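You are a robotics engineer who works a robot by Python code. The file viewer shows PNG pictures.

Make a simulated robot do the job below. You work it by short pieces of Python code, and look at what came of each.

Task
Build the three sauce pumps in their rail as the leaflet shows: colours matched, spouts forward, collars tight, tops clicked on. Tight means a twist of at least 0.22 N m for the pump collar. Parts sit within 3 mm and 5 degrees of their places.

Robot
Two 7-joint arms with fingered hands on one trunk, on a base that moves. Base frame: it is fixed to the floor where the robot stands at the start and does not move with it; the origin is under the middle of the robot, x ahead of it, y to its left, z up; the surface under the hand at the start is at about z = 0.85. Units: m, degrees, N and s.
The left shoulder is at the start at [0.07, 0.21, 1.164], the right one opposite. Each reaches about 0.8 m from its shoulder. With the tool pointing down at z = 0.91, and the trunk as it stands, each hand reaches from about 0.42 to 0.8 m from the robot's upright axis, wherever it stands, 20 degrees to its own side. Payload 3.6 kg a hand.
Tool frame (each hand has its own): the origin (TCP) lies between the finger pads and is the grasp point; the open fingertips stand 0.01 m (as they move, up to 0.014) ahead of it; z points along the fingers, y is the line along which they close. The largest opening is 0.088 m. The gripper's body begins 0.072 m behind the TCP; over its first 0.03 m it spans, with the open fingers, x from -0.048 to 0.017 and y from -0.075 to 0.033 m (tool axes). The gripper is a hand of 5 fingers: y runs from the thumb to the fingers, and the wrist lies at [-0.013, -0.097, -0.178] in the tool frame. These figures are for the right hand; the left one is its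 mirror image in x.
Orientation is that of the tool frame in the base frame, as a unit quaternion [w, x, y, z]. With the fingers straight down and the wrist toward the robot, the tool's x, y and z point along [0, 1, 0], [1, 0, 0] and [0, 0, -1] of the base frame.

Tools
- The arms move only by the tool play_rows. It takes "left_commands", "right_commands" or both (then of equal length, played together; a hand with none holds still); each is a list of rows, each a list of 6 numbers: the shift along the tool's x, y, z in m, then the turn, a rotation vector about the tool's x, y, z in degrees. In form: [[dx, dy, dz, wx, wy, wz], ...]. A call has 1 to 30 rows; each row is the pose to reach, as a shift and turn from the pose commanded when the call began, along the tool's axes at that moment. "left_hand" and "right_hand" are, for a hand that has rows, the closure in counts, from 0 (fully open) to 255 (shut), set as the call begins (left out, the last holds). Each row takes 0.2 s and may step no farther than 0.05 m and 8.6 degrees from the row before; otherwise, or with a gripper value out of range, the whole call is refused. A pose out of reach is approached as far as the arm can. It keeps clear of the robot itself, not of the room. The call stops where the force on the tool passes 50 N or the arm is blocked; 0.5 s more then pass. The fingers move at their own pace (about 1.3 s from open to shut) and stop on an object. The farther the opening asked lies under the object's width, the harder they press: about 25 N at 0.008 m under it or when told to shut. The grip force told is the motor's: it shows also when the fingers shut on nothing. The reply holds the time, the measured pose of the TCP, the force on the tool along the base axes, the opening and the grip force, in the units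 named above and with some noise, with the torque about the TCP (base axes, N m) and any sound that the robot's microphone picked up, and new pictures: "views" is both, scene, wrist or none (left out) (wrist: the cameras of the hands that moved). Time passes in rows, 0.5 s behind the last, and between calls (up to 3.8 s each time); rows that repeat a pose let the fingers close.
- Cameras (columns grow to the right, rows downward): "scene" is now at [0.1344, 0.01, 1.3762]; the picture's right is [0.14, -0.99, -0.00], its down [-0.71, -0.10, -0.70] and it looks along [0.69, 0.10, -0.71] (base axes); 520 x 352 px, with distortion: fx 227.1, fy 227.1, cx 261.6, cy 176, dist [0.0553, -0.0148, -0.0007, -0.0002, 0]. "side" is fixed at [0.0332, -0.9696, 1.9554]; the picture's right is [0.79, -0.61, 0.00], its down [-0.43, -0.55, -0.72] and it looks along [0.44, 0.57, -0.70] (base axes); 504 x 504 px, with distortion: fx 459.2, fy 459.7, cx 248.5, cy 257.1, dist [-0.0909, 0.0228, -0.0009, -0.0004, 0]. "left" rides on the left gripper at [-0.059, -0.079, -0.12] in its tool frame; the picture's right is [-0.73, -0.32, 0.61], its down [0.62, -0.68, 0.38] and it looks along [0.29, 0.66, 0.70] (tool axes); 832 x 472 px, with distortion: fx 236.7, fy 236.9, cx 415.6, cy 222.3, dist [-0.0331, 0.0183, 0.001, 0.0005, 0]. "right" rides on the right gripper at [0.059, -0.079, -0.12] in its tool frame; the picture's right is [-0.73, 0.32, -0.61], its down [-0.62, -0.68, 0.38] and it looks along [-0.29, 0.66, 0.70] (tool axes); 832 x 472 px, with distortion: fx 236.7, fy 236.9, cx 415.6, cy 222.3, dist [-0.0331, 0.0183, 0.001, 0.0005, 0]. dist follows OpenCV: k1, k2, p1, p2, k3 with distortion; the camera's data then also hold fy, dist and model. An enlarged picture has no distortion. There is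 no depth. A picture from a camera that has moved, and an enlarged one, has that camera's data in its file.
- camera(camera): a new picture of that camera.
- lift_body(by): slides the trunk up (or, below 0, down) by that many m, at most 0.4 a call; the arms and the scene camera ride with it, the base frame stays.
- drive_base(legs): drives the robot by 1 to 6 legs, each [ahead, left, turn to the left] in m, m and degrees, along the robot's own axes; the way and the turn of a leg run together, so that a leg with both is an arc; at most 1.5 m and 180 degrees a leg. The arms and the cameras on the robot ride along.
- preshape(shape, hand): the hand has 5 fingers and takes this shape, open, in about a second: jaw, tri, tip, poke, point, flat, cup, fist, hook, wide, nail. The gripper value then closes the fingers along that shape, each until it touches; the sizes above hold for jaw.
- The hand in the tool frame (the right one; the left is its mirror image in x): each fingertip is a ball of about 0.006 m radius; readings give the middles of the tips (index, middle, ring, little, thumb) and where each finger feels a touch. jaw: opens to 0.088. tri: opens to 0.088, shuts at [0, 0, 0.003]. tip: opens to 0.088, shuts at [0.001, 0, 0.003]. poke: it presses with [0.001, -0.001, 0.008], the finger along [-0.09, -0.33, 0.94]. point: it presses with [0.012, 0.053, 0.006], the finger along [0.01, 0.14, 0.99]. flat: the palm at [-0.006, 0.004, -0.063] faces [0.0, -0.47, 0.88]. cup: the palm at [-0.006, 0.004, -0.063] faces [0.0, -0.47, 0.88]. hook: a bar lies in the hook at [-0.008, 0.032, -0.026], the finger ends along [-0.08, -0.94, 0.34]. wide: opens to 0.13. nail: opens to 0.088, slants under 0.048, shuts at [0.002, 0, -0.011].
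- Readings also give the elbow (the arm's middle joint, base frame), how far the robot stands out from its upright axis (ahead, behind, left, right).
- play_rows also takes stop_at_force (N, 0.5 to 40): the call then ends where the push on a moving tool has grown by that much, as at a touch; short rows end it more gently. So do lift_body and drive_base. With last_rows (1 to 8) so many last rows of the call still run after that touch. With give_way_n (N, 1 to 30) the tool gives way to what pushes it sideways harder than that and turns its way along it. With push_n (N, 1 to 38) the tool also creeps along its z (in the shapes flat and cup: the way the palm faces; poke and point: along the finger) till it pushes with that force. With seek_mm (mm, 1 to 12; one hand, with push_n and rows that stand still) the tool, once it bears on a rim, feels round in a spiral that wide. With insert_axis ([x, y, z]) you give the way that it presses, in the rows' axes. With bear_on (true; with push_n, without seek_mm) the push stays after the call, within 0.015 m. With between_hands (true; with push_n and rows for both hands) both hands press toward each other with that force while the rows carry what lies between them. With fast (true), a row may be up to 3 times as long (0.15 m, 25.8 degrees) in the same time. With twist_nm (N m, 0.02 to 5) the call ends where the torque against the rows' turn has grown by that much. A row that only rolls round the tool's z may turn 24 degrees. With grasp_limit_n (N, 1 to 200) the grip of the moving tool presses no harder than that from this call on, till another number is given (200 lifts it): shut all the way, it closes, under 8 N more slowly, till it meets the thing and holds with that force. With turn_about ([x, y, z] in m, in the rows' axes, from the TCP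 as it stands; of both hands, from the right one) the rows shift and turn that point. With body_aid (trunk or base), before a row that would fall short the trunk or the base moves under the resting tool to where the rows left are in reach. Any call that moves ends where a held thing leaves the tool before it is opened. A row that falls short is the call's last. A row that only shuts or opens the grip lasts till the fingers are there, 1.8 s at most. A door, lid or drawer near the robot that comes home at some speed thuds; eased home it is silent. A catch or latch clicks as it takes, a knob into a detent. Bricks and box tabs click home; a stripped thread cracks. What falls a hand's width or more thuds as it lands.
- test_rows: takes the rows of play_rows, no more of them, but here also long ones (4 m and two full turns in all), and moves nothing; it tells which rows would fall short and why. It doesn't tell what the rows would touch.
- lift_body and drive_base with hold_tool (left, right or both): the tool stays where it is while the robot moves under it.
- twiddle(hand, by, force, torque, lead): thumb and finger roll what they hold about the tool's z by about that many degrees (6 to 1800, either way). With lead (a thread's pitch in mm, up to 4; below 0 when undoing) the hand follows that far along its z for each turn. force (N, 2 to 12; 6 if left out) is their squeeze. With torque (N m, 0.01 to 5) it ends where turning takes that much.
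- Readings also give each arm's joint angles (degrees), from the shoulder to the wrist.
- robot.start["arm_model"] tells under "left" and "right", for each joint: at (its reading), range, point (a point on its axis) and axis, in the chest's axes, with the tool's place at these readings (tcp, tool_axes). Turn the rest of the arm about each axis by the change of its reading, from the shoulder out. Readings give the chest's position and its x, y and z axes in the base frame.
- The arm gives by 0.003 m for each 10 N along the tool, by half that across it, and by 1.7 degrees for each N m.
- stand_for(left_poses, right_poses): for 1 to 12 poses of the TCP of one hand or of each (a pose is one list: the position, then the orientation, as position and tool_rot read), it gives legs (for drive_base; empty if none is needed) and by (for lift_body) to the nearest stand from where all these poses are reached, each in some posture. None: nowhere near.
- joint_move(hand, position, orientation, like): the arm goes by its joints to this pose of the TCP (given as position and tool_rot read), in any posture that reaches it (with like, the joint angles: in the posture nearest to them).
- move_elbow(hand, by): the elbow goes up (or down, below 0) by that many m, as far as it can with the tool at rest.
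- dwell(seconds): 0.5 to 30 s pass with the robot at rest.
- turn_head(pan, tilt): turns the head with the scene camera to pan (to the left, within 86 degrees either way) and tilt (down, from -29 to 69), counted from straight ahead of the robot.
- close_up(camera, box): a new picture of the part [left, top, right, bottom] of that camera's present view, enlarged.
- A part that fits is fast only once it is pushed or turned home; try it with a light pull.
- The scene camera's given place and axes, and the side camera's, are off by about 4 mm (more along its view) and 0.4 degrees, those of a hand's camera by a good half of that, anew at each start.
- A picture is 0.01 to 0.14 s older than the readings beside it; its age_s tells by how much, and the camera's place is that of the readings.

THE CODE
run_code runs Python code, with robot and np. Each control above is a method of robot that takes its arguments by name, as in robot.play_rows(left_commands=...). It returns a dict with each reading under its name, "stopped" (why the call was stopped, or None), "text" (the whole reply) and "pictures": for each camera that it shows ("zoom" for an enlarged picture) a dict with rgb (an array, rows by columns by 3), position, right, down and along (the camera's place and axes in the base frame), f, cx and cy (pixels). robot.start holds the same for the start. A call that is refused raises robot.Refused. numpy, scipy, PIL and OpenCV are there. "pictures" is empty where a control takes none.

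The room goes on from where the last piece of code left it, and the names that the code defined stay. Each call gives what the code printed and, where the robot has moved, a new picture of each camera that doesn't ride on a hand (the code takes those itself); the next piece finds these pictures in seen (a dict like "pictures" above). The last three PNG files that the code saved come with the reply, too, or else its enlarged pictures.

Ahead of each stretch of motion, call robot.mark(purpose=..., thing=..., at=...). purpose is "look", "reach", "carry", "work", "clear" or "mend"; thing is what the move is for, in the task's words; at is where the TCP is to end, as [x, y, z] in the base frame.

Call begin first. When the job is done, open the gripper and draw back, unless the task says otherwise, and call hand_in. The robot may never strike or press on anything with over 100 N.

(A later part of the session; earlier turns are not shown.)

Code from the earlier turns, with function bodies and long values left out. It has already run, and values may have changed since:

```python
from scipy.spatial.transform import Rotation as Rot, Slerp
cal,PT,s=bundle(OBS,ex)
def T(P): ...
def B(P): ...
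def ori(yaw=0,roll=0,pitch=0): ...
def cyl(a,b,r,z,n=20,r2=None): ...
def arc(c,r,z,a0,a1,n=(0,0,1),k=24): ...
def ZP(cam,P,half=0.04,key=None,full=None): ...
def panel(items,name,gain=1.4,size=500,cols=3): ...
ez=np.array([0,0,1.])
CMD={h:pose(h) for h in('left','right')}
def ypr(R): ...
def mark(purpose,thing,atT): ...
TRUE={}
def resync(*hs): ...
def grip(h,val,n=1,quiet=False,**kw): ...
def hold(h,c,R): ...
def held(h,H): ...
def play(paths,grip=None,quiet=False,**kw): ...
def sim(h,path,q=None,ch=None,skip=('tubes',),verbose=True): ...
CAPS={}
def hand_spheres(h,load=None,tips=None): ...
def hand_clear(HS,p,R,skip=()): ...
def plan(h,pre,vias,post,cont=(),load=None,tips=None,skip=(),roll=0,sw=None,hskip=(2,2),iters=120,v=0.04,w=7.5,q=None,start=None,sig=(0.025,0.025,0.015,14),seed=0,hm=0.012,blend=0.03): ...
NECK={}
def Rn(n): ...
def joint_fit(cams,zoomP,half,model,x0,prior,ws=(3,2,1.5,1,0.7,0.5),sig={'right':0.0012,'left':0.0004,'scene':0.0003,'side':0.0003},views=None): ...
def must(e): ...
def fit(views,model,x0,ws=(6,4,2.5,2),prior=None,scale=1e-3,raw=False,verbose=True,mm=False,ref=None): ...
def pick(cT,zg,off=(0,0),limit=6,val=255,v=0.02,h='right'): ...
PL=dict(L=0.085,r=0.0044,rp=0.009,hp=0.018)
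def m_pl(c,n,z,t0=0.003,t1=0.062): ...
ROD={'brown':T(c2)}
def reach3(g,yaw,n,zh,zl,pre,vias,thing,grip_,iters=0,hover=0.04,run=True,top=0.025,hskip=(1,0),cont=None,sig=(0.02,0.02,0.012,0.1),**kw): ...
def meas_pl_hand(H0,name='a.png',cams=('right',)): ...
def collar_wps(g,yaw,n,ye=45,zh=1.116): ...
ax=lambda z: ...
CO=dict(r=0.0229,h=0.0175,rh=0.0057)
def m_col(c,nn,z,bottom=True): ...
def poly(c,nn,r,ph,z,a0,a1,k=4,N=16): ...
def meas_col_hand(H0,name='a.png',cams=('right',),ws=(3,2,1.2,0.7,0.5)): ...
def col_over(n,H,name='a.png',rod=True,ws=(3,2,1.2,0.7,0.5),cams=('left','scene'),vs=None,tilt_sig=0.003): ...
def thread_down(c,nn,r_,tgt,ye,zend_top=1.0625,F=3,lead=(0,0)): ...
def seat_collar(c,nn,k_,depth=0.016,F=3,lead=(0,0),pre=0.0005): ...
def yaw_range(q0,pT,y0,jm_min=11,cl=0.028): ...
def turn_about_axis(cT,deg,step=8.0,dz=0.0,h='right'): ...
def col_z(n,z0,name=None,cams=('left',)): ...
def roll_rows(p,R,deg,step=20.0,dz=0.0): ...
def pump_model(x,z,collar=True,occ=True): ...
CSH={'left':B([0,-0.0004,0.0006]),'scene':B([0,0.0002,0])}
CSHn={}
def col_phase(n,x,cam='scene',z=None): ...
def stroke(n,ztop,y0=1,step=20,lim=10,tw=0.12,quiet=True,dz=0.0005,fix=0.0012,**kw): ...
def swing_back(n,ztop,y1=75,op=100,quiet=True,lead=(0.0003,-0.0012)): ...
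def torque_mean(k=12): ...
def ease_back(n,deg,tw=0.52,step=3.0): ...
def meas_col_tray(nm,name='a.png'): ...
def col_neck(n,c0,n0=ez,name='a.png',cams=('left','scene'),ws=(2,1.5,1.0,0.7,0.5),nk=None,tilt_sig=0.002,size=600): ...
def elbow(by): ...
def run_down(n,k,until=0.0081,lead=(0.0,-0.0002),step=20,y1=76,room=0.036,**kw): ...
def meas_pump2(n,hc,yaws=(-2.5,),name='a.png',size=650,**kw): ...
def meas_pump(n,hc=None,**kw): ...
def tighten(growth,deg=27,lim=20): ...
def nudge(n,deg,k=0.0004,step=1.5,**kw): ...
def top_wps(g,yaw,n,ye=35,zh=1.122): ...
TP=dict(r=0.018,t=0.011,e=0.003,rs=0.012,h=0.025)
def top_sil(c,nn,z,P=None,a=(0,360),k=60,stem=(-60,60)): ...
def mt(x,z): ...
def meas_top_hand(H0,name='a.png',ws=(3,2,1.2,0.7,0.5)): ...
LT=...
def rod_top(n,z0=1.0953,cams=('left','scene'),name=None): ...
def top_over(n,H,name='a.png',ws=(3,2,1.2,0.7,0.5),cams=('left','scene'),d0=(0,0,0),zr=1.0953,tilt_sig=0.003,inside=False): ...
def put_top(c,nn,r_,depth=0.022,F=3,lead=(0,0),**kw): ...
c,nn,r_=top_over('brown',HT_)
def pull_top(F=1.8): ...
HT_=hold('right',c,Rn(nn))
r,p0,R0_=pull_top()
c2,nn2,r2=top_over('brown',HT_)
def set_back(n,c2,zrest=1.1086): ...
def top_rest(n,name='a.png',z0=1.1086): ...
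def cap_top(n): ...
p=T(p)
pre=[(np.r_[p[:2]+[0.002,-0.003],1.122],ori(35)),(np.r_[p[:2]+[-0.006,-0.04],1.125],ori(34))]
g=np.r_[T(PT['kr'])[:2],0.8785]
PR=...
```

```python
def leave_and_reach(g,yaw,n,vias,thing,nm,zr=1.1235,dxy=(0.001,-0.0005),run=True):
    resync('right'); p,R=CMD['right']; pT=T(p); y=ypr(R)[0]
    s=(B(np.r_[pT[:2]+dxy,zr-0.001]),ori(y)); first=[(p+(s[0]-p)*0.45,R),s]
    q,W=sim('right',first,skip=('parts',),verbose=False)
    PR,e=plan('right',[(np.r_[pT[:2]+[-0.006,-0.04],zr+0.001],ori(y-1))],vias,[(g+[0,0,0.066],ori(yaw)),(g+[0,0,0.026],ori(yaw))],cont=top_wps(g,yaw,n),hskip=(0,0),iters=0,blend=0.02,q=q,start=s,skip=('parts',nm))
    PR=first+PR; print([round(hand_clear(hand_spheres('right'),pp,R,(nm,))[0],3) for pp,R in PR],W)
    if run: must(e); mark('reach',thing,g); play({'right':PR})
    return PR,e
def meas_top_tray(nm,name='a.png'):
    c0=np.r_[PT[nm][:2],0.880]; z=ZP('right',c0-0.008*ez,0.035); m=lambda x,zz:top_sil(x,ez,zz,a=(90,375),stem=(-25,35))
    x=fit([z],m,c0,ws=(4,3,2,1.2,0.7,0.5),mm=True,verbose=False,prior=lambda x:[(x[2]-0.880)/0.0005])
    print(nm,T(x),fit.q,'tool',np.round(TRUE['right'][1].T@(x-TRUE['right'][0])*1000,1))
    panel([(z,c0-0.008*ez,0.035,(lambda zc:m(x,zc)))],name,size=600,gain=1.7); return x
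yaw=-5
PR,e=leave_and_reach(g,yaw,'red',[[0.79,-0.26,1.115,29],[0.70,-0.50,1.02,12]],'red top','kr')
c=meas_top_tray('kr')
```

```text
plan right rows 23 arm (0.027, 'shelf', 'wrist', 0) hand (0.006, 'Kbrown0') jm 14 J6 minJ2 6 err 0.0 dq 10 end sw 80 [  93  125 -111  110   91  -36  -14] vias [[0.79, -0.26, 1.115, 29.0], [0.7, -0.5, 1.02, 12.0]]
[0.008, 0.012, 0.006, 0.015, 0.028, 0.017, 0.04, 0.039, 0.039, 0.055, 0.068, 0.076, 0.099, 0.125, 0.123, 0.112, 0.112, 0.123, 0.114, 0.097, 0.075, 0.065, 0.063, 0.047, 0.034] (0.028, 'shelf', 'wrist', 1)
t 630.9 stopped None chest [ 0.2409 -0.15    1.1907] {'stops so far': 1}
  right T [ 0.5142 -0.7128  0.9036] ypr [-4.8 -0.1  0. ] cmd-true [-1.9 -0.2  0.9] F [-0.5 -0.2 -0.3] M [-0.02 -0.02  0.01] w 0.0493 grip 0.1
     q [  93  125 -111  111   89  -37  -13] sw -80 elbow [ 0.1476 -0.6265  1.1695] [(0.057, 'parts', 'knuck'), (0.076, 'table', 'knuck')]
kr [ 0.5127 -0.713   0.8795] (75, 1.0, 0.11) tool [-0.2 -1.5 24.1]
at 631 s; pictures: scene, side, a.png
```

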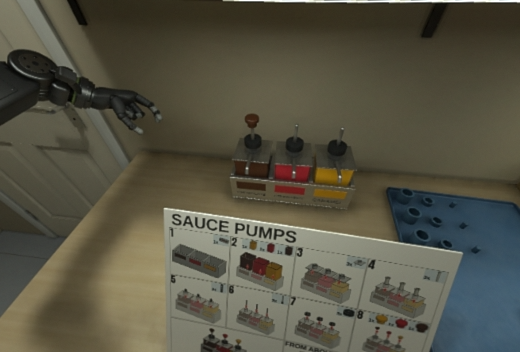

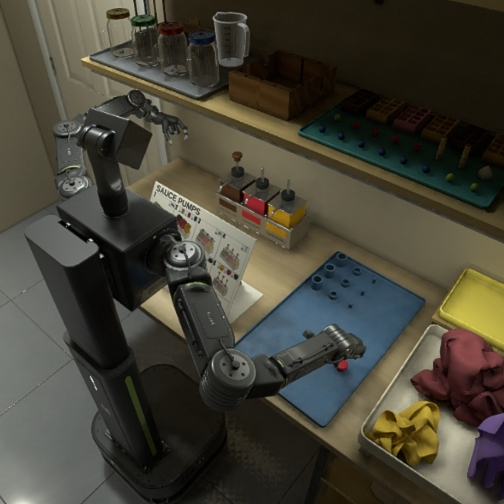

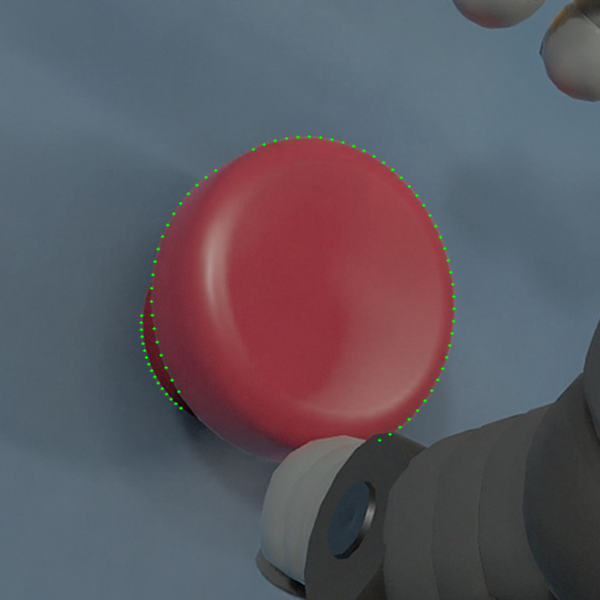

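```python
r=pick(T(c),0.8772,off=(0.0002,-0.001),limit=12); CAPS.pop('kr')
HT_=hold('right',c,np.eye(3)); HT_=meas_top_hand((np.array([0.0,-0.0012,HT_[0][2]]),HT_[1]))
def carry_top(n,vias,ye=35,lead=(0,0)):
    resync('right'); p,R=CMD['right']; g=T(p); y=ypr(R)[0]; zh=1.0953+0.007+0.025+HT_[0][2]; pk=ROD[n][:2]-T(ori(ye)@HT_[0])[:2]+lead
    PR,e=plan('right',[(g+[0,0,0.025],ori(y)),(g+[0.004,0.006,0.05],ori(y+1))],vias,[(np.r_[pk+[-0.026,-0.04],zh],ori(ye-1)),(np.r_[pk,zh],ori(ye))],cont=[(np.r_[pk,1.10],ori(ye))],load=LT,hskip=(2,1),iters=0,blend=0.02,skip=('parts',))
    print(zh,[ (round(hand_clear(hand_spheres('right',LT),pp,R)[0],3)) for pp,R in PR]); return PR,e,pk
PR,e,pk=carry_top('red',[[0.69,-0.50,1.035,17],[0.785,-0.31,1.105,30]],lead=(-0.001,0))
```

```text
t 633.4 stopped None chest [ 0.2408 -0.1499  1.1909] {'left_mean force': [0.04, -0.27, -0.05], 'right_mean force': [0.06, 0.2, -0.13], 'right_touch': [[0.0061, 0.0162, 0.0041], [-0.0054, 0.0147, 0.0037], None, None, [0.0005, -0.018, 0.0037]], 'stops so far': 1}
  right T [ 0.5124 -0.7145  0.8789] ypr [-4.9 -0.1  0.1] cmd-true [ 1.2  1.2 -1.7] F [-0.5 -0.1  1.6] M [-0.01 -0.05 -0.01] w 0.0279 grip 8.5
     q [  95  124 -117  109   88  -33  -14] sw -78 elbow [ 0.1557 -0.6324  1.1619] [(0.032, 'parts', 'knuck'), (0.051, 'table', 'knuck')]
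top in tool [ 1.3 -0.8 -0.4] tilt [-0.16  0.66] (60, 0.98, 0.11)
  plan right rows 20 arm (0.023, 'shelf', 'wrist', 18) hand (0.013, 'Rred') jm 17 J6 minJ2 20 err 0.0 dq 8 end sw 88 [102  20 -88  73  87 -64  20] vias [[0.69, -0.5, 1.035, 17.0], [0.785, -0.31, 1.105, 30.0]]
1.1268711956400543 [0.018, 0.05, 0.052, 0.064, 0.087, 0.109, 0.123, 0.123, 0.124, 0.129, 0.123, 0.101, 0.083, 0.068, 0.045, 0.031, 0.039, 0.028, 0.013, 0.011]
at 633 s; pictures: scene, side, a.png
```

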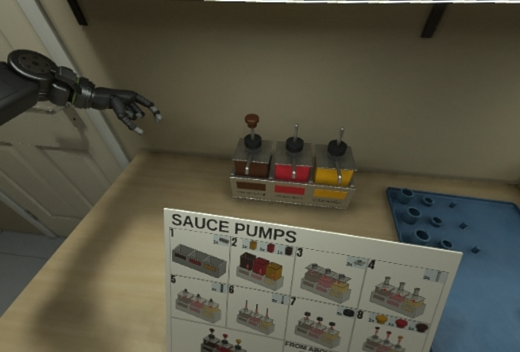

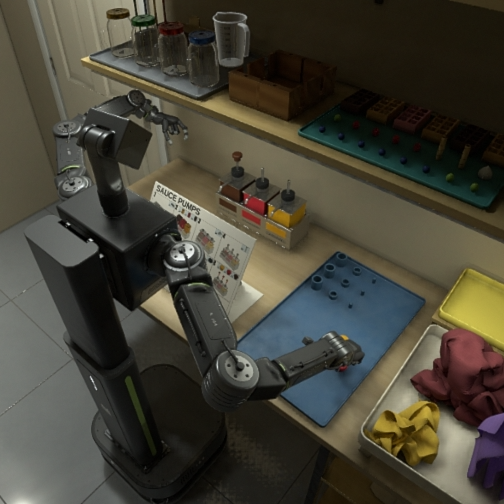

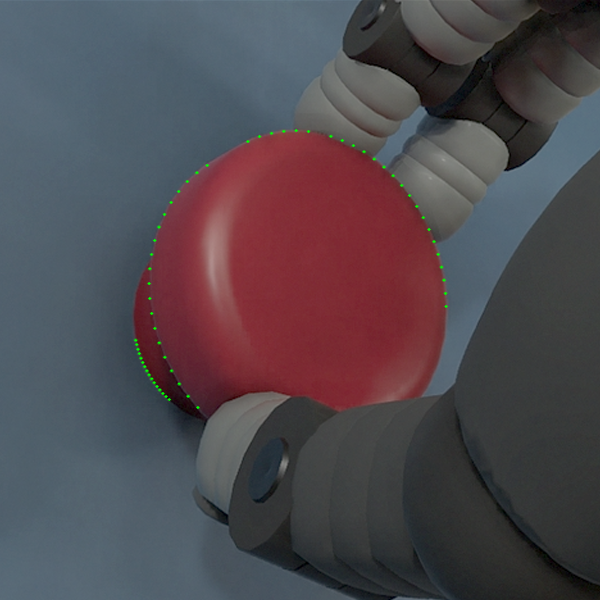

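```python
must(e); mark('carry','red top onto the strawberry pump',np.r_[pk,1.105]); r=play({'right':PR})
HT_=meas_top_hand(HT_,name='b.png')
c,nn,r_=top_over('red',HT_)
print(np.degrees(T(held('right',HT_)[1][:,2])[:2]))
```

```text
t 638.6 stopped None chest [ 0.2424 -0.1492  1.1885] {'right_touch': [[0.0065, 0.0153, 0.0043], [-0.0056, 0.0148, 0.0045], None, None, [0.0, -0.0167, 0.0027]], 'stops so far': 1}
  right T [ 0.8657 -0.1612  1.1297] ypr [35.  -0.2  0.1] cmd-true [-0.7 -0.1 -2.8] F [-0.6 -0.4  0.3] M [0.02 0.02 0.  ] w 0.0254 grip 11.8
     q [103  20 -87  73  87 -65  21] sw -89 elbow [ 0.5988 -0.4434  1.2554] [(0.018, 'shelf', 'wrist'), (0.036, 'led', 'link4')]
top in tool [ 1.1 -0.8 -0.1] tilt [-2.26  1.59] (57, 1.0, 0.14)
top [ 0.8661 -0.16    1.1295] vs held [ 1.6  0.7 -0.3] tilt [-3.61  2.73] socket-rod [ 1.83 -0.44  9.26] rod [ 0.8658 -0.1608  1.0953] (159, 0.9, 0.22)
[-2.2575  1.5891]
at 639 s; pictures: scene, side, b.png, a.png
```

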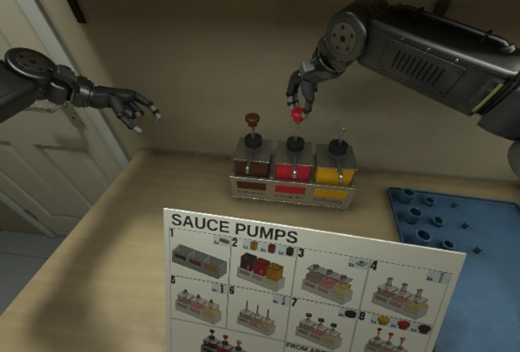

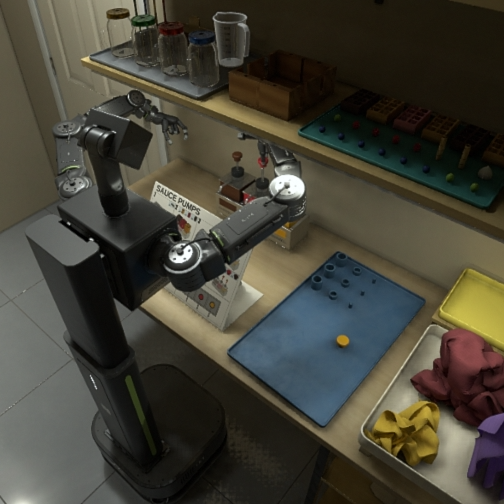

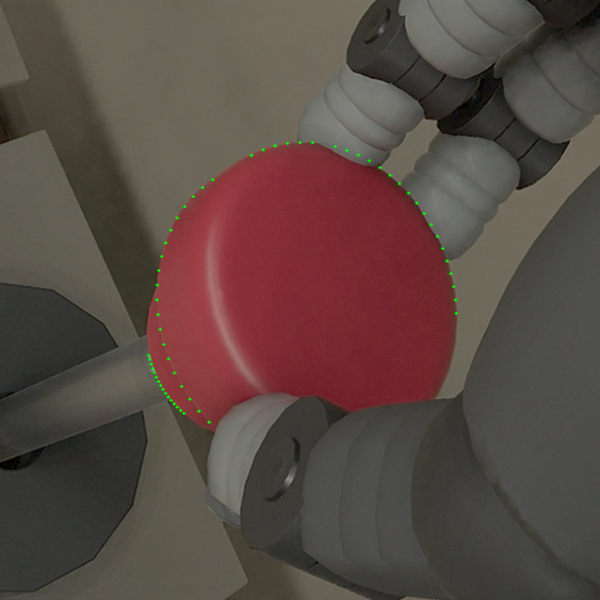

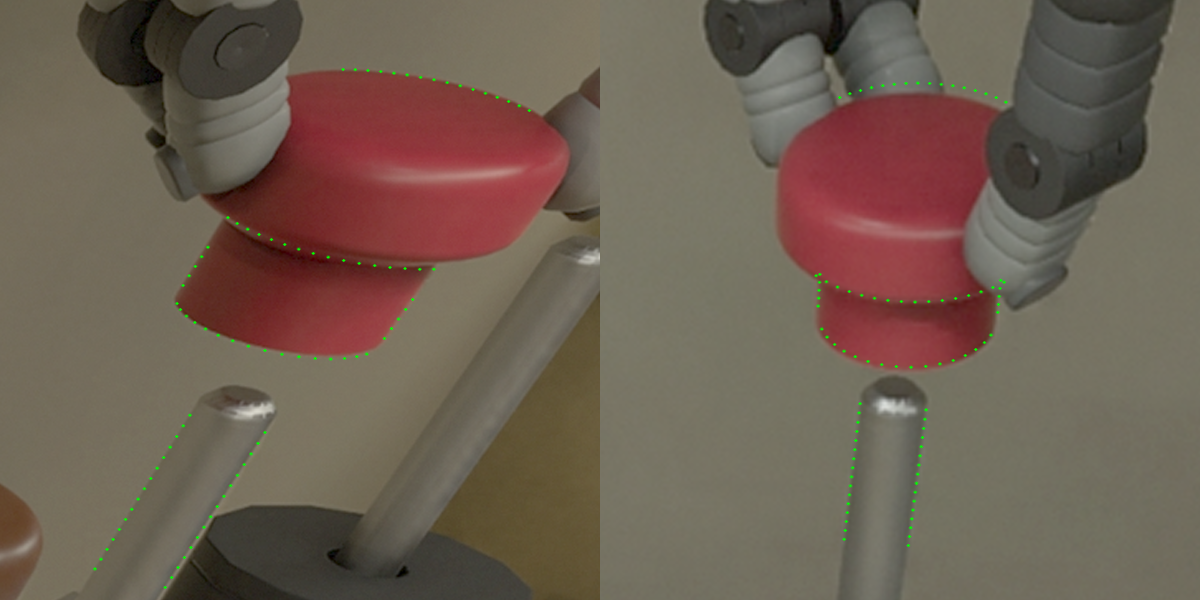

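```python
def top_over3(n,H,name='a.png',ws=(5,4,3,2,1.2,0.7,0.5),t0=(0,0),zr=1.0953):
    c0,Rh=held('right',H); n0=Rh[:,2]; rt=B(np.r_[ROD[n][:2],zr])
    vs=[ZP(cm,c0-0.025*ez,0.042) for cm in ('left','scene')]
    for z in vs: z['position']=np.array(z['position'])-CSHn.get(n,CSH)[z['cam']]
    def X(x): return x[:3],Rot.from_rotvec([x[3]*10,x[4]*10,0]).as_matrix()@n0
    zt=min(rt[2]-0.004,c0[2]-0.025-0.010)
    def m(x,z):
        c,nn=X(x); r_=np.r_[x[5:7],zt]
        if z['cam']=='left': L=top_sil(c,nn,z,a=(-45,100),k=26,stem=(-80,80))+top_sil(c,nn,z,a=(110,220),k=16,stem=None)
        else: L=top_sil(c,nn,z,a=(-110,35),k=26,stem=(-70,70))+top_sil(c,nn,z,a=(140,240),k=20,stem=None)
        L=L+cyl(c-0.019*nn,c-0.024*nn,TP['rs'],z,5)
        return L+cyl(r_,r_-0.022*ez,PL['r'],z,16)
    x=fit(vs,m,np.r_[c0,t0,rt[:2]],ws=ws,mm=True,verbose=False,prior=lambda x:np.r_[x[3:5]/0.02,(x[5:7]-rt[:2])/0.003]); c,nn=X(x); r_=np.r_[x[5:7],rt[2]]; bot=c-TP['h']*nn
    print('top',T(c),'vs held',np.round(T(c-c0)*1000,1),'tilt',np.round(np.degrees(T(nn)[:2]),2),'socket-rod',np.round(T(bot-r_)*1000,2),'rod',T(r_),fit.q)
    if name: panel([(z,c-0.022*ez,0.04,(lambda zc:m(x,zc))) for z in vs],name,size=600,gain=1.8)
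    return c,nn,r_
c,nn,r_=top_over3('red',HT_)
```

```text
top [ 0.8663 -0.1598  1.1294] vs held [ 1.9  1.  -0.4] tilt [-3.14  3.48] socket-rod [ 1.88 -0.5   9.15] rod [ 0.8658 -0.1608  1.0953] (174, 0.87, 0.23)
at 639 s; pictures: a.png
```

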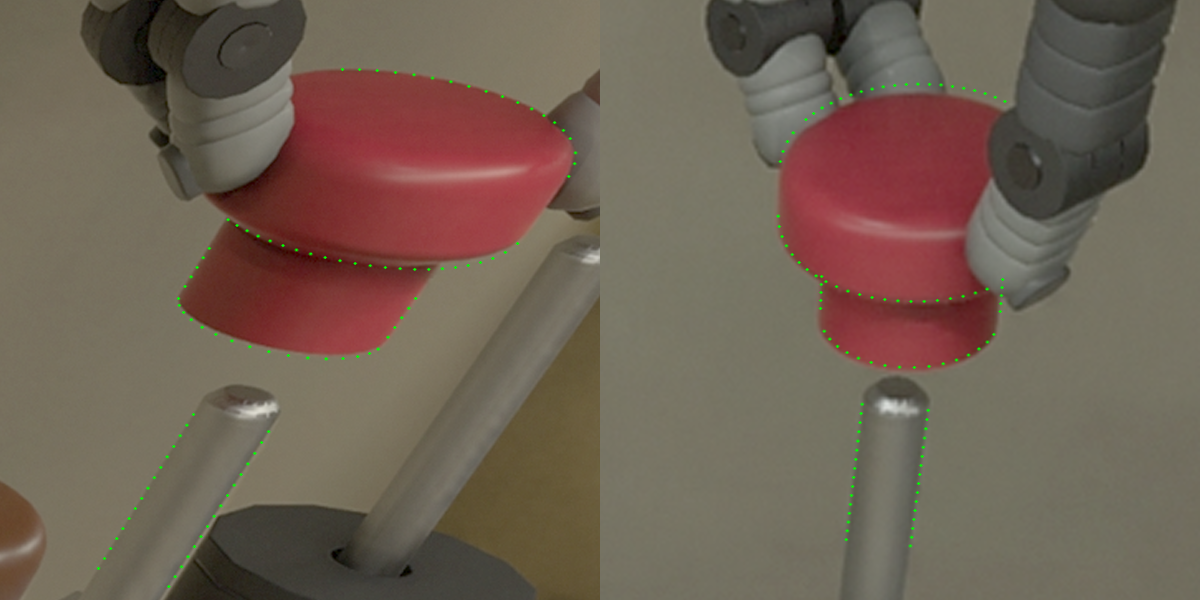

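```python
def top_over4(n,H,name='a.png',ws=(3,2,1.2,0.7,0.5),t0=(0,0),d0=(0,0,0),zr=1.0953,cams=('left','scene','right')):
    c0,Rh=held('right',H); n0=Rh[:,2]; rt=B(np.r_[ROD[n][:2],zr]); c0=c0+B(d0)
    vs=[ZP(cm,c0-(0.025 if cm!='right' else 0.012)*ez,0.042) for cm in cams]
    for z in vs:
        if z['cam']!='right': z['position']=np.array(z['position'])-CSHn.get(n,CSH)[z['cam']]
    def X(x): return x[:3],Rot.from_rotvec([x[3]*10,x[4]*10,0]).as_matrix()@n0
    zt=min(rt[2]-0.004,c0[2]-0.025-0.010)
    def m(x,z):
        c,nn=X(x); r_=np.r_[x[5:7],zt]
        if z['cam']=='left': L=top_sil(c,nn,z,a=(-45,100),k=26,stem=(-80,80))+top_sil(c,nn,z,a=(110,220),k=16,stem=None)
        elif z['cam']=='scene': L=top_sil(c,nn,z,a=(-110,35),k=26,stem=(-70,70))+top_sil(c,nn,z,a=(140,240),k=30,stem=None)
        else:
            s=x[7:10]; return top_sil(c+s,nn,z,a=(-110,25),k=26,stem=(-10,30))+top_sil(c+s,nn,z,a=(150,240),k=18,stem=None)
        L=L+cyl(c-0.019*nn,c-0.024*nn,TP['rs'],z,5)
        return L+cyl(r_,r_-0.022*ez,PL['r'],z,16)
    x=fit(vs,m,np.r_[c0,t0,rt[:2],-B(d0)],ws=ws,mm=True,verbose=False,prior=lambda x:np.r_[x[3:5]/0.02,(x[5:7]-rt[:2])/0.003,x[7:10]/0.003]); c,nn=X(x); r_=np.r_[x[5:7],rt[2]]; bot=c-TP['h']*nn
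    print('top',T(c),'vs held',np.round(T(c-c0)*1000,1),'tilt',np.round(np.degrees(T(nn)[:2]),2),'socket-rod',np.round(T(bot-r_)*1000,2),'rod',T(r_),fit.q)
    if name: panel([(z,c-0.022*ez,0.04,(lambda zc:m(x,zc))) for z in vs],name,size=500,gain=1.8)
    return c,nn,r_
for t0 in [(0,0.003),(0,0.005)]:
    c,nn,r_=top_over4('red',HT_,t0=t0,d0=(0.0015,0.0007,-0.0005),ws=(2,1.2,0.7,0.5))
```

```text
top [ 0.8664 -0.1598  1.1294] vs held [0.4 0.3 0.1] tilt [-2.97  3.53] socket-rod [ 1.85 -0.51  9.13] rod [ 0.8658 -0.1608  1.0953] (233, 0.9, 0.2)
top [ 0.8664 -0.1598  1.1294] vs held [0.4 0.3 0.1] tilt [-2.99  3.53] socket-rod [ 1.86 -0.51  9.13] rod [ 0.8658 -0.1608  1.0953] (232, 0.91, 0.21)
at 639 s; pictures: a.png
```

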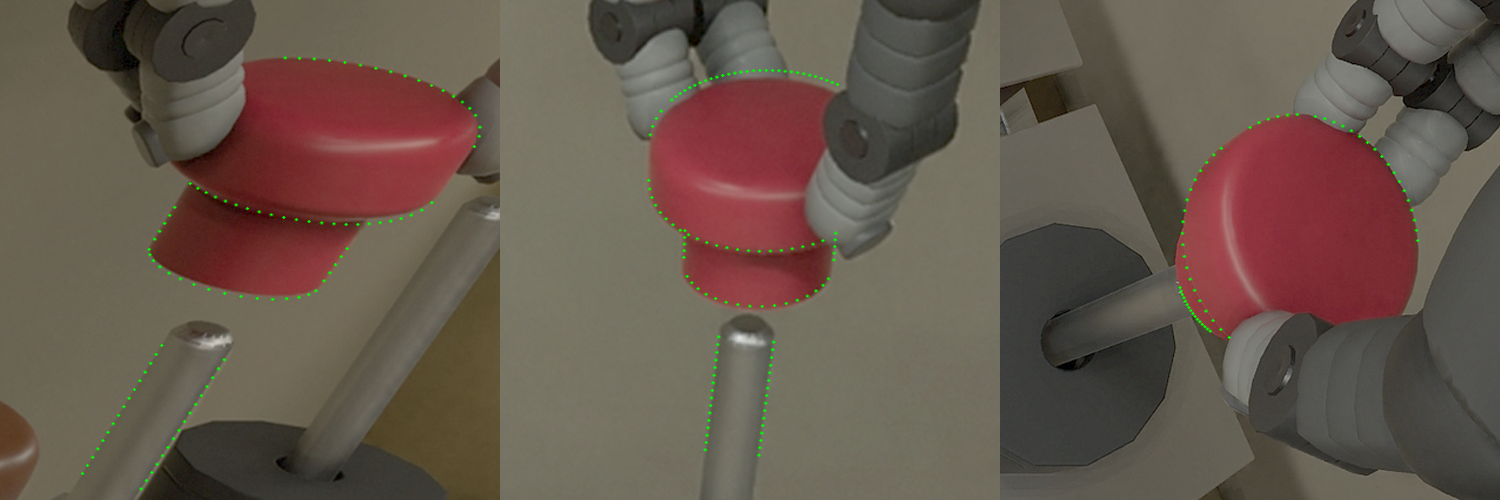

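```python
nn=B(np.r_[np.radians([-2.8,2.9]),1]); nn=nn/np.linalg.norm(nn); print(np.degrees(T(nn)[:2]))
mark('work','press the red top on till it clicks',np.r_[T(r_)[:2],1.098])
r,HT_=put_top(c,nn,r_); print('heard',r.get('heard'))
c,nn,r_=top_over('red',HT_,zr=1.0953)
```

```text
[-2.7931  2.8928]
t 641.0 stopped stopped in row 10 (right hand): the force on the tool changed by as much as was asked; the commanded pose now lies on the row's line, as far along as the tool got chest [ 0.2427 -0.1493  1.1884] {'right_touch': [[0.0066, 0.0142, 0.0041], [-0.0046, 0.0146, 0.0061], None, None, [0.0009, -0.017, 0.0034]], 'heard': 'snap', 'stops so far': 1, 'stopped in row 10 (right hand)': "the force on the tool changed by as much as was asked; the commanded pose now lies on the row's line, as far along as the tool got"}
  right T [ 0.8663 -0.1632  1.1094] ypr [35.   3.7  0.5] cmd-true [0. 0. 0.] F [ 0.4  0.1 -0.9] M [0.02 0.01 0.01] w 0.0254 grip 11.7
     q [ 99  21 -86  73  88 -63  20] sw -91 elbow [ 0.5984 -0.4488  1.2387] [(0.039, 'shelf', 'wrist'), (0.048, 'parts', 'knuck')]
heard snap
top [ 0.8664 -0.1624  1.1092] vs held [-0.6 -0.6  0.1] tilt [-0.58 -0.37] socket-rod [  0.31  -0.28 -11.06] rod [ 0.8663 -0.162   1.0953] (161, 0.92, 0.28)
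at 641 s; pictures: scene, side, a.png
```

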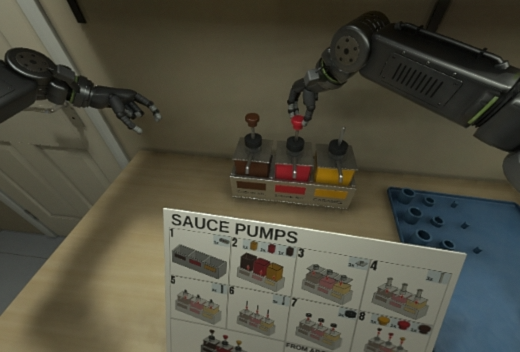

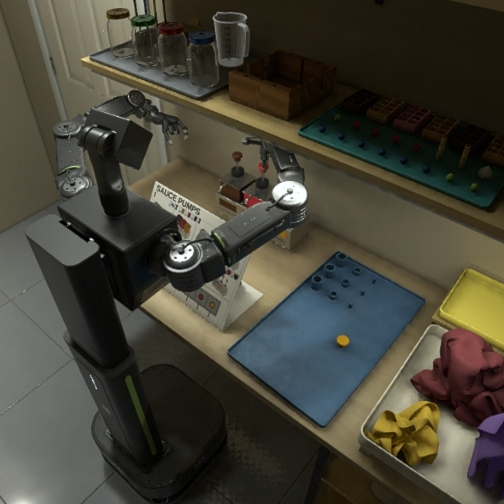

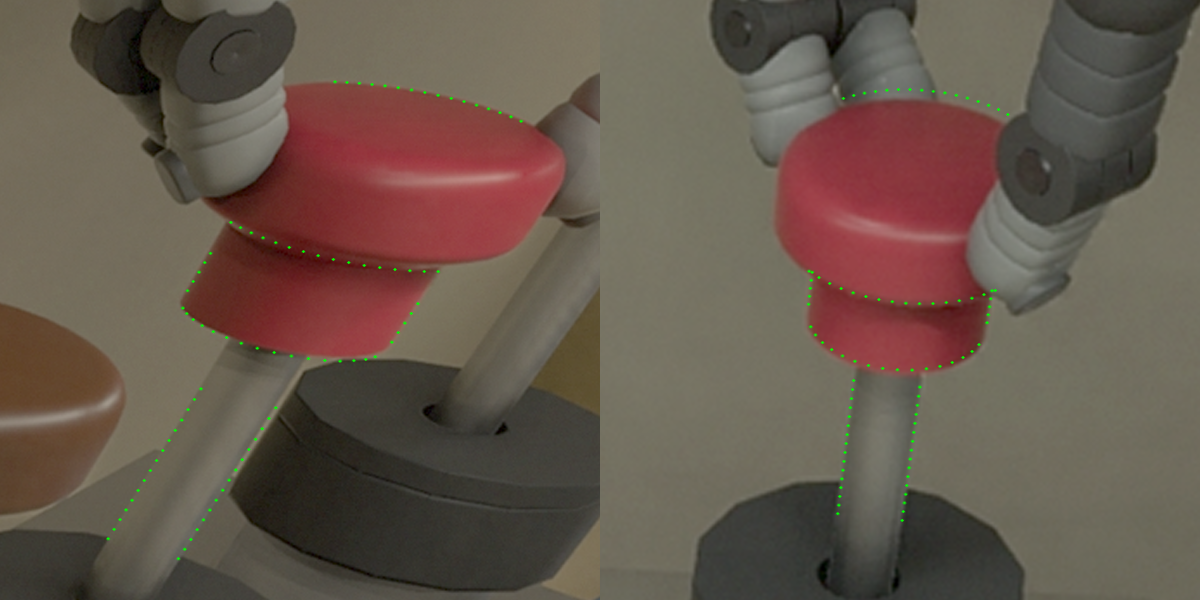

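```python
HT_=hold('right',c,Rn(nn))
def pull_top2(dxy,F=1.8):
    resync('right'); p,R=CMD['right']; path=[(p+ez*d+B(np.r_[np.array(dxy)*min(1,d/0.007),0]),R) for d in [0.003,0.007,0.009]+list(np.arange(0.0097,0.0170,0.0007))]
    r=play({'right':path},stop_at_force=F); print('rise',round((TRUE['right'][0]-p)[2]*1000,1),'heard',r.get('heard')); return r,p,R
print(B(np.r_[0,0,0.]), B(np.r_[1,0,0.]))
mark('work','light pull on the red top',np.r_[NECK['red'][:2],1.121])
r,p0,R0_=pull_top2((-0.0022,0.0008))
c2,nn2,r2=top_over('red',HT_)
```

```text
[0. 0. 0.] [0.9748 0.2233 0.    ]
t 644.0 stopped stopped in row 12 (right hand): the force on the tool changed by as much as was asked; the commanded pose now lies on the row's line, as far along as the tool got chest [ 0.2427 -0.1492  1.1885] {'right_touch': [[0.0055, 0.0157, 0.0036], [-0.0056, 0.0159, 0.0064], None, None, [0.0001, -0.0178, 0.0029]], 'stops so far': 1, 'stopped in row 12 (right hand)': "the force on the tool changed by as much as was asked; the commanded pose now lies on the row's line, as far along as the tool got"}
  right T [ 0.8637 -0.1608  1.1214] ypr [35.1  3.7  0.4] cmd-true [0. 0. 0.] F [ 0.4 -0.6 -0.7] M [-0.02 -0.06  0.04] w 0.025 grip 12.3
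     q [100  21 -85  73  88 -65  20] sw -91 elbow [ 0.5962 -0.4469  1.2438] [(0.027, 'shelf', 'wrist'), (0.047, 'led', 'link4')]
rise 12.0 heard None
top [ 0.863  -0.1614  1.1221] vs held [-0.7 -1.3  0.9] tilt [-1.47  0.04] socket-rod [-0.04 -0.07  1.84] rod [ 0.8637 -0.1613  1.0953] (161, 0.98, 0.21)
at 644 s; pictures: scene, side, a.png
```

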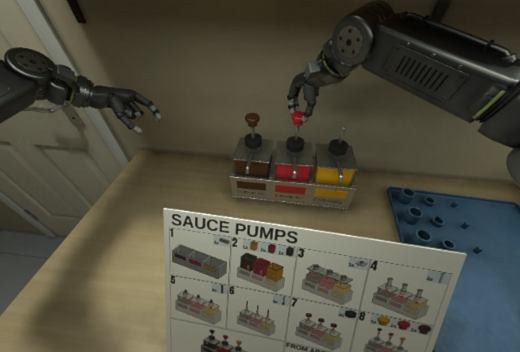

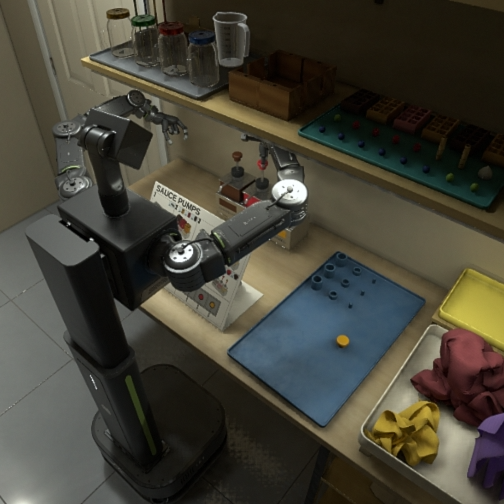

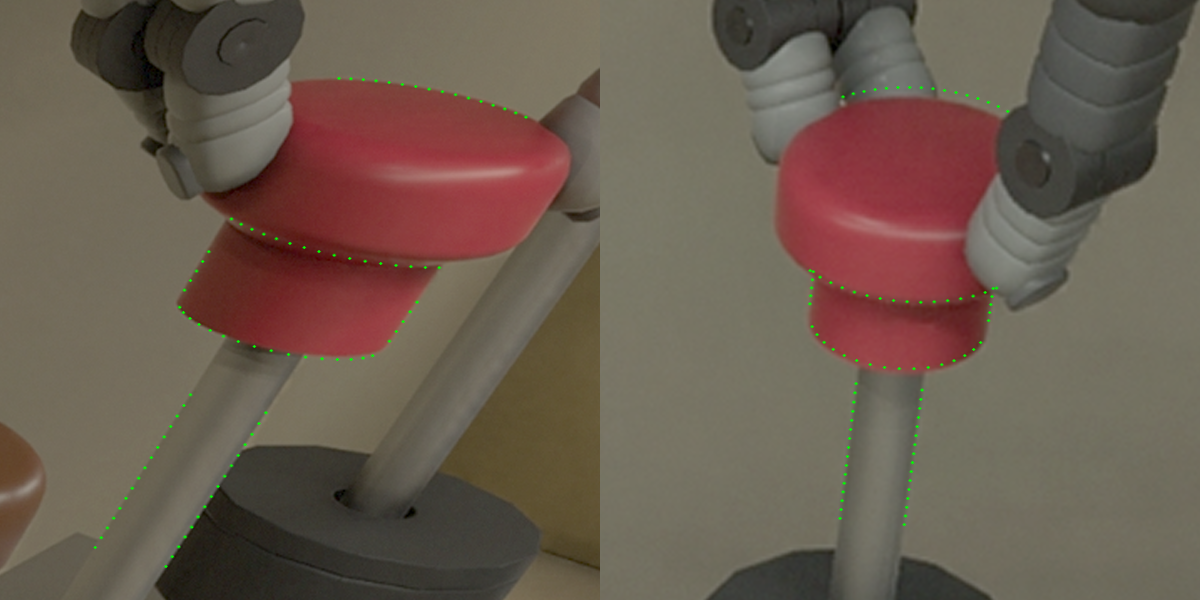

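```python
mark('work','set the red top back to rest',np.r_[NECK['red'][:2],1.109])
r=set_back('red',c2,zrest=1.1092)
mark('clear','red top',T(TRUE['right'][0])); r=grip('right',110)
top_rest('red'); cap_top('red')
print({k:r[k] for k in r if 'tips' in k})
```

```text
t 645.2 stopped None chest [ 0.2425 -0.1492  1.1885] {'right_touch': [[0.0058, 0.0161, 0.0034], [-0.0047, 0.0151, 0.0056], None, None, [-0.0002, -0.0175, 0.0031]], 'stops so far': 1}
  right T [ 0.8636 -0.1611  1.1097] ypr [34.9  3.8  0.4] cmd-true [ 0.2  0.4 -1. ] F [ 0.3  0.5 -1.2] M [-0.01 -0.02 -0.01] w 0.025 grip 12.2
     q [ 99  21 -86  74  88 -64  20] sw -91 elbow [ 0.5993 -0.4499  1.2349] [(0.039, 'shelf', 'wrist'), (0.047, 'parts', 'knuck')]
t 647.0 stopped None chest [ 0.2424 -0.1492  1.1885] {'left_mean force': [-0.17, -0.03, 0.03], 'right_mean force': [-0.18, -0.05, -0.04], 'stops so far': 1}
  right T [ 0.8636 -0.1609  1.1098] ypr [34.9  3.8  0.4] cmd-true [ 0.2  0.3 -1.1] F [ 0.6 -0.4 -0.7] M [-0.   -0.01 -0.04] w 0.0511 grip 0.0
     q [ 99  21 -86  74  88 -64  20] sw -91 elbow [ 0.5993 -0.4499  1.2349] [(0.039, 'shelf', 'wrist'), (0.047, 'parts', 'knuck')]
red top [ 0.8627 -0.1607  1.1092] vs collar [-0.3  0.1 64.9] tilt [-0.26 -0.06] (237, 0.91, 0.21)
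{'left_fingertips': [[-0.0084, 0.0295, 0.0043], [0.0074, 0.0305, 0.0036], [0.0218, -0.0062, -0.0461], [0.0296, -0.0076, -0.0527], [0.0003, -0.0308, 0.0031]], 'right_fingertips': [[0.0075, 0.0313, 0.0038], [-0.007, 0.0309, 0.0039], [-0.0206, -0.0062, -0.0474], [-0.0312, -0.0074, -0.0521], [0.0002, -0.0318, 0.0026]]}
at 647 s; pictures: scene, side, a.png
```

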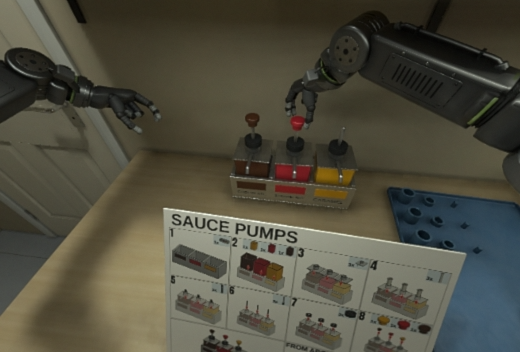

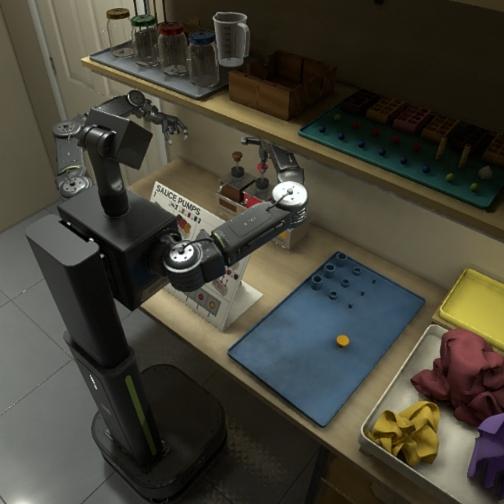

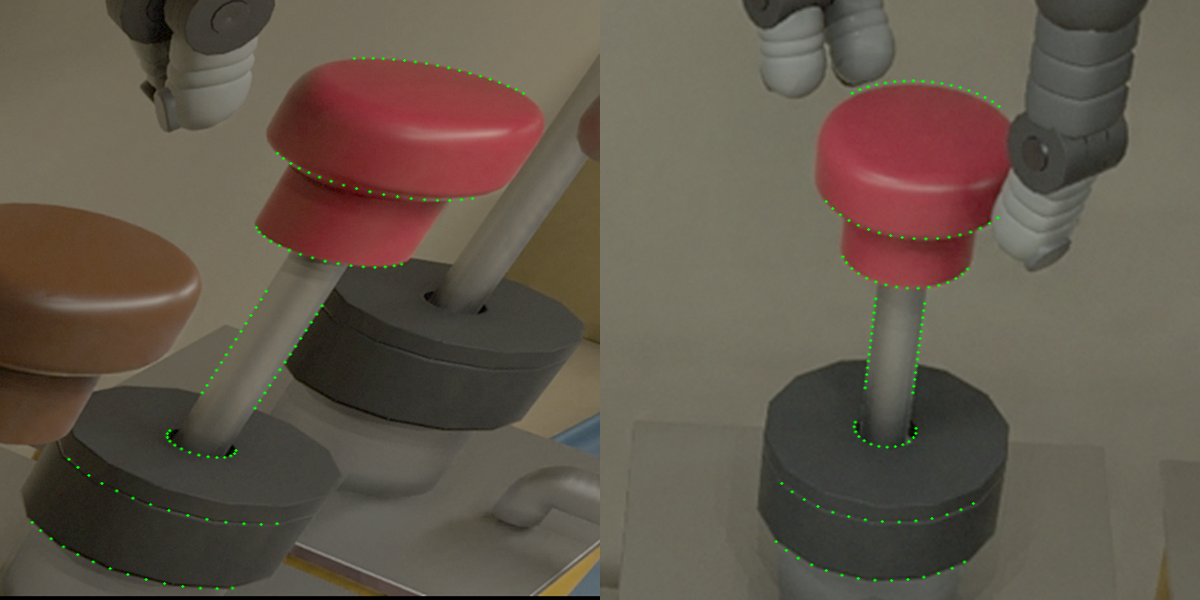

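```python
g=np.r_[T(PT['ky'])[:2],0.8785]; print(g,[k for k in CAPS if not k.startswith('K')][:60])
for yaw in (0,5,10):
    PR,e=leave_and_reach(g,yaw,'yellow',[[0.79,-0.33,1.11,29],[0.70,-0.52,1.01,14+yaw*0.5]],'yellow top','ky',zr=1.1245,run=False)
    print(yaw,len(PR),{k:e[k] for k in('W','H','JM','ok','q','sw','dq')})
```

```text
[ 0.5818 -0.6755  0.8785] ['Pyellow', 'Pred', 'Pbrown', 'spbrown0', 'spbrown1', 'spbrown2', 'spbrown3', 'spred0', 'spred1', 'spred2', 'spred3', 'spyellow0', 'spyellow1', 'spyellow2', 'spyellow3', 'h0', 'h1', 'h2', 'Rbrown', 'Rred', 'Ryellow', 'ky']
  plan right rows 19 arm (0.026, 'shelf', 'wrist', 0) hand (0.005, 'Kred7') jm 15 J6 minJ2 24 err 0.0 dq 7 end sw 76 [  86  113 -108  110   86  -33   -3] vias [[0.79, -0.33, 1.11, 29.0], [0.7, -0.52, 1.01, 14.0]]
[0.009, 0.013, 0.006, 0.013, 0.028, 0.015, 0.038, 0.064, 0.077, 0.088, 0.111, 0.136, 0.116, 0.103, 0.104, 0.11, 0.098, 0.086, 0.071, 0.047, 0.033] (0.027, 'shelf', 'wrist', 1)
0 21 {'W': (0.026, 'shelf', 'wrist', 0), 'H': (0.005250293286749299, 'Kred7'), 'JM': (np.float64(14.984597878172252), 6), 'ok': np.True_, 'q': array([  86.4564,  112.532 , -107.9411,  110.4681,   85.5168,  -32.6594,   -2.7234]), 'sw': np.float64(75.72528179520117), 'dq': np.float64(7.267273030236083)}
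  plan right rows 19 arm (0.026, 'shelf', 'wrist', 0) hand (0.005, 'Kred7') jm 15 J6 minJ2 24 err 0.0 dq 7 end sw 76 [  87  112 -108  109   93  -33  -14] vias [[0.79, -0.33, 1.11, 29.0], [0.7, -0.52, 1.01, 16.5]]
[0.009, 0.013, 0.006, 0.013, 0.028, 0.015, 0.038, 0.064, 0.077, 0.088, 0.111, 0.136, 0.116, 0.103, 0.103, 0.11, 0.098, 0.086, 0.071, 0.047, 0.033] (0.027, 'shelf', 'wrist', 1)
5 21 {'W': (0.026, 'shelf', 'wrist', 0), 'H': (0.005250293286749299, 'Kred7'), 'JM': (np.float64(14.985002459112195), 6), 'ok': np.True_, 'q': array([  87.1065,  112.1167, -108.1905,  108.503 ,   93.2971,  -33.4521,  -14.0427]), 'sw': np.float64(75.91287482630743), 'dq': np.float64(7.267273030236083)}
  plan right rows 19 arm (0.026, 'shelf', 'wrist', 0) hand (0.005, 'Kred7') jm 15 J6 minJ2 24 err 0.0 dq 7 end sw 76 [  88  112 -109  106  100  -35  -25] vias [[0.79, -0.33, 1.11, 29.0], [0.7, -0.52, 1.01, 19.0]]
[0.009, 0.013, 0.006, 0.013, 0.028, 0.015, 0.038, 0.064, 0.076, 0.087, 0.11, 0.136, 0.116, 0.103, 0.103, 0.11, 0.098, 0.086, 0.071, 0.047, 0.033] (0.027, 'shelf', 'wrist', 1)
10 21 {'W': (0.026, 'shelf', 'wrist', 0), 'H': (0.005250293286749299, 'Kred7'), 'JM': (np.float64(14.985406964421259), 6), 'ok': np.True_, 'q': array([  87.9206,  111.5542, -108.552 ,  106.4523,  100.3618,  -35.0268,  -24.6348]), 'sw': np.float64(76.16782236656857), 'dq': np.float64(7.267273030236083)}
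at 647 s; pictures: none, as the robot has not moved
```

```python
PR,e=leave_and_reach(g,5,'yellow',[[0.79,-0.33,1.115,29],[0.70,-0.52,1.01,16.5]],'yellow top','ky',zr=1.125)
c=meas_top_tray('ky')
```

```text
plan right rows 19 arm (0.025, 'shelf', 'wrist', 0) hand (0.006, 'Kred7') jm 14 J6 minJ2 24 err 0.0 dq 7 end sw 76 [  87  112 -108  109   93  -33  -14] vias [[0.79, -0.33, 1.115, 29.0], [0.7, -0.52, 1.01, 16.5]]
[0.009, 0.013, 0.007, 0.014, 0.029, 0.018, 0.04, 0.066, 0.08, 0.089, 0.111, 0.138, 0.117, 0.103, 0.103, 0.11, 0.098, 0.086, 0.071, 0.047, 0.033] (0.026, 'shelf', 'wrist', 1)
t 651.9 stopped None chest [ 0.2408 -0.1511  1.1898] {'stops so far': 1}
  right T [ 0.5811 -0.6757  0.9066] ypr [ 5.1 -0.1  0. ] cmd-true [ 0.6  0.2 -2.1] F [-0.5 -0.3  0.7] M [ 0.01  0.01 -0.02] w 0.0511 grip 0.1
     q [  88  113 -108  109   92  -34  -13] sw -77 elbow [ 0.2101 -0.6545  1.1832] [(0.057, 'parts', 'knuck'), (0.077, 'table', 'knuck')]
ky [ 0.5822 -0.6755  0.8803] (75, 1.0, 0.2) tool [ 0.2  1.1 26.3]
at 652 s; pictures: scene, side, a.png
```

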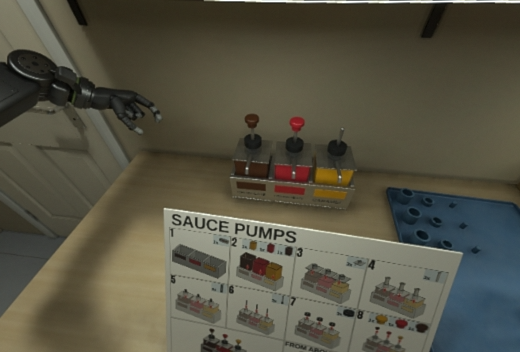

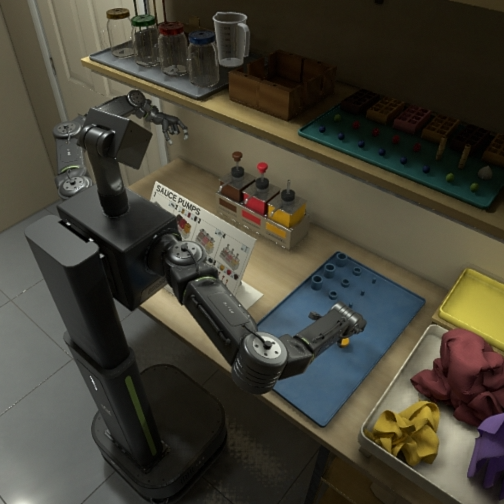

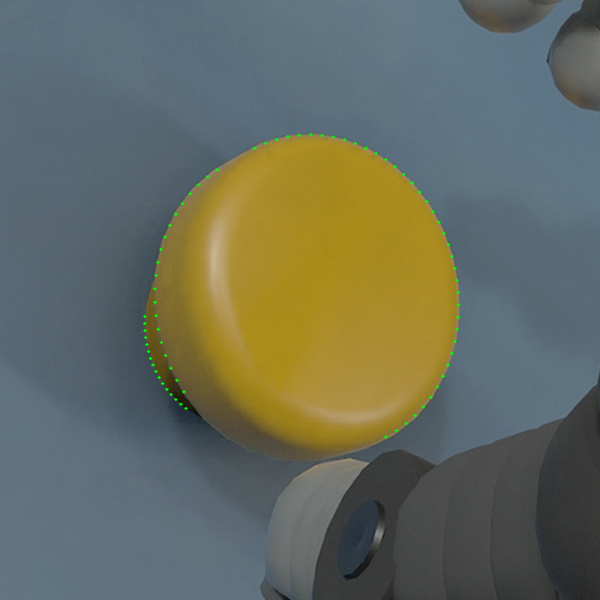

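```python
r=pick(T(c),0.8762,off=(0.0002,-0.001),limit=12)
CAPS.pop('ky')
HT_=hold('right',c,np.eye(3)); HT_=meas_top_hand((np.array([0,-0.0012,HT_[0][2]]),HT_[1]))
PR,e,pk=carry_top('yellow',[[0.74,-0.48,1.05,24]])
```

```text
t 655.2 stopped None chest [ 0.2398 -0.1523  1.189 ] {'left_mean force': [0.19, -0.05, -0.16], 'right_mean force': [-0.12, -0.12, 0.21], 'right_touch': [[0.0052, 0.0152, 0.0041], [-0.0063, 0.0153, 0.0039], None, None, [0.0009, -0.0185, 0.0033]], 'stops so far': 1}
  right T [ 0.5833 -0.6736  0.8757] ypr [ 5.2 -0.   0. ] cmd-true [-0.  -2.   0.5] F [-0.   0.8  0.5] M [-0.   -0.02 -0.05] w 0.0278 grip 8.2
     q [  87  110 -113  107   92  -28  -13] sw -72 elbow [ 0.2245 -0.6586  1.1814] [(0.029, 'parts', 'knuck'), (0.048, 'table', 'knuck')]
top in tool [-0.4 -1.6 -4.3] tilt [0.4  0.21] (60, 1.0, 0.15)
  plan right rows 16 arm (0.027, 'shelf', 'wrist', 14) hand (0.008, 'Ryellow') jm 17 J6 minJ2 35 err 0.0 dq 7 end sw 91 [101  35 -88  79  91 -64  11] vias [[0.74, -0.48, 1.05, 24.0]]
1.1229886942480496 [0.015, 0.048, 0.067, 0.085, 0.103, 0.108, 0.111, 0.125, 0.138, 0.111, 0.09, 0.075, 0.048, 0.022, 0.008, 0.007]
at 655 s; pictures: scene, side, a.png
```

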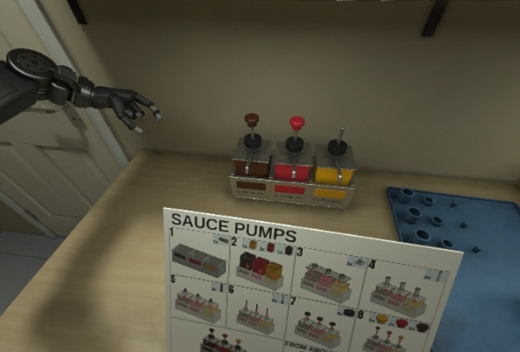

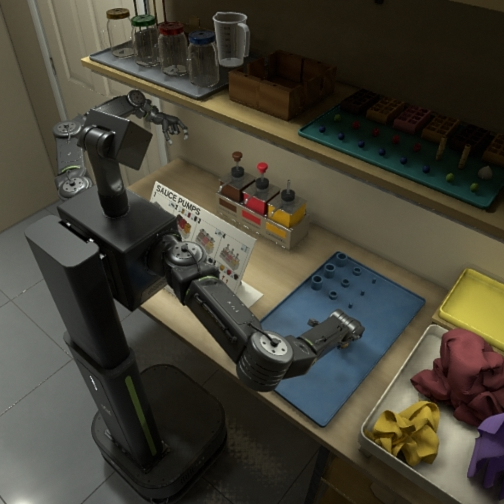

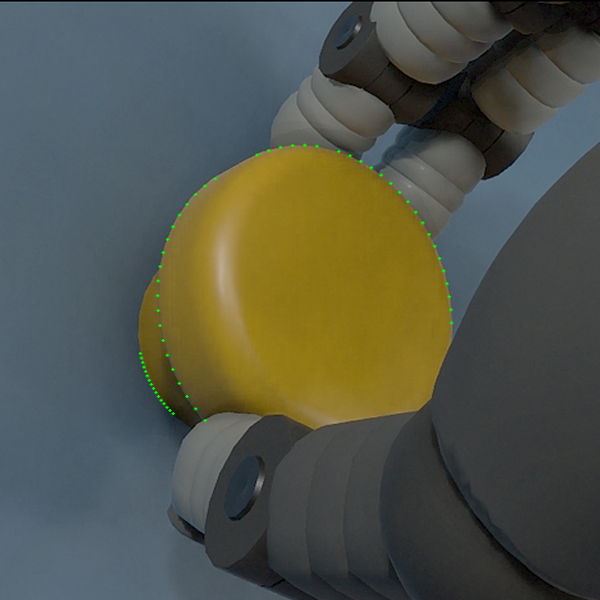

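```python
must(e); mark('carry','yellow top onto the caramel pump',np.r_[pk,1.104]); r=play({'right':PR})
HT_=meas_top_hand(HT_,name='b.png')
c,nn,r_=top_over('yellow',HT_)
print(np.degrees(T(held('right',HT_)[1][:,2])[:2]))
```

```text
t 659.8 stopped None chest [ 0.2411 -0.1497  1.1869] {'right_touch': [[0.0056, 0.0154, 0.0038], [-0.007, 0.0152, 0.004], None, None, [-0.0003, -0.0182, 0.0024]], 'stops so far': 1}
  right T [ 0.8642 -0.2706  1.1214] ypr [34.6  0.1  0.2] cmd-true [-1.   2.5  1.6] F [ 0.1 -0.5 -0.6] M [ 0.01  0.01 -0.04] w 0.0259 grip 12.2
     q [102  36 -87  80  91 -65  12] sw -91 elbow [ 0.566  -0.5186  1.2389] [(0.027, 'shelf', 'wrist'), (0.045, 'bracket', 'fore')]
top in tool [-0.7 -1.6 -3.8] tilt [-0.21  0.26] (59, 1.0, 0.2)
top [ 0.8625 -0.2733  1.1258] vs held [-0.7 -1.2  0.7] tilt [ 1.81 -1.02] socket-rod [ 0.68 -3.85  5.54] rod [ 0.861  -0.269   1.0953] (175, 1.0, 0.19)
[-0.2076  0.26  ]
at 660 s; pictures: scene, side, b.png, a.png
```

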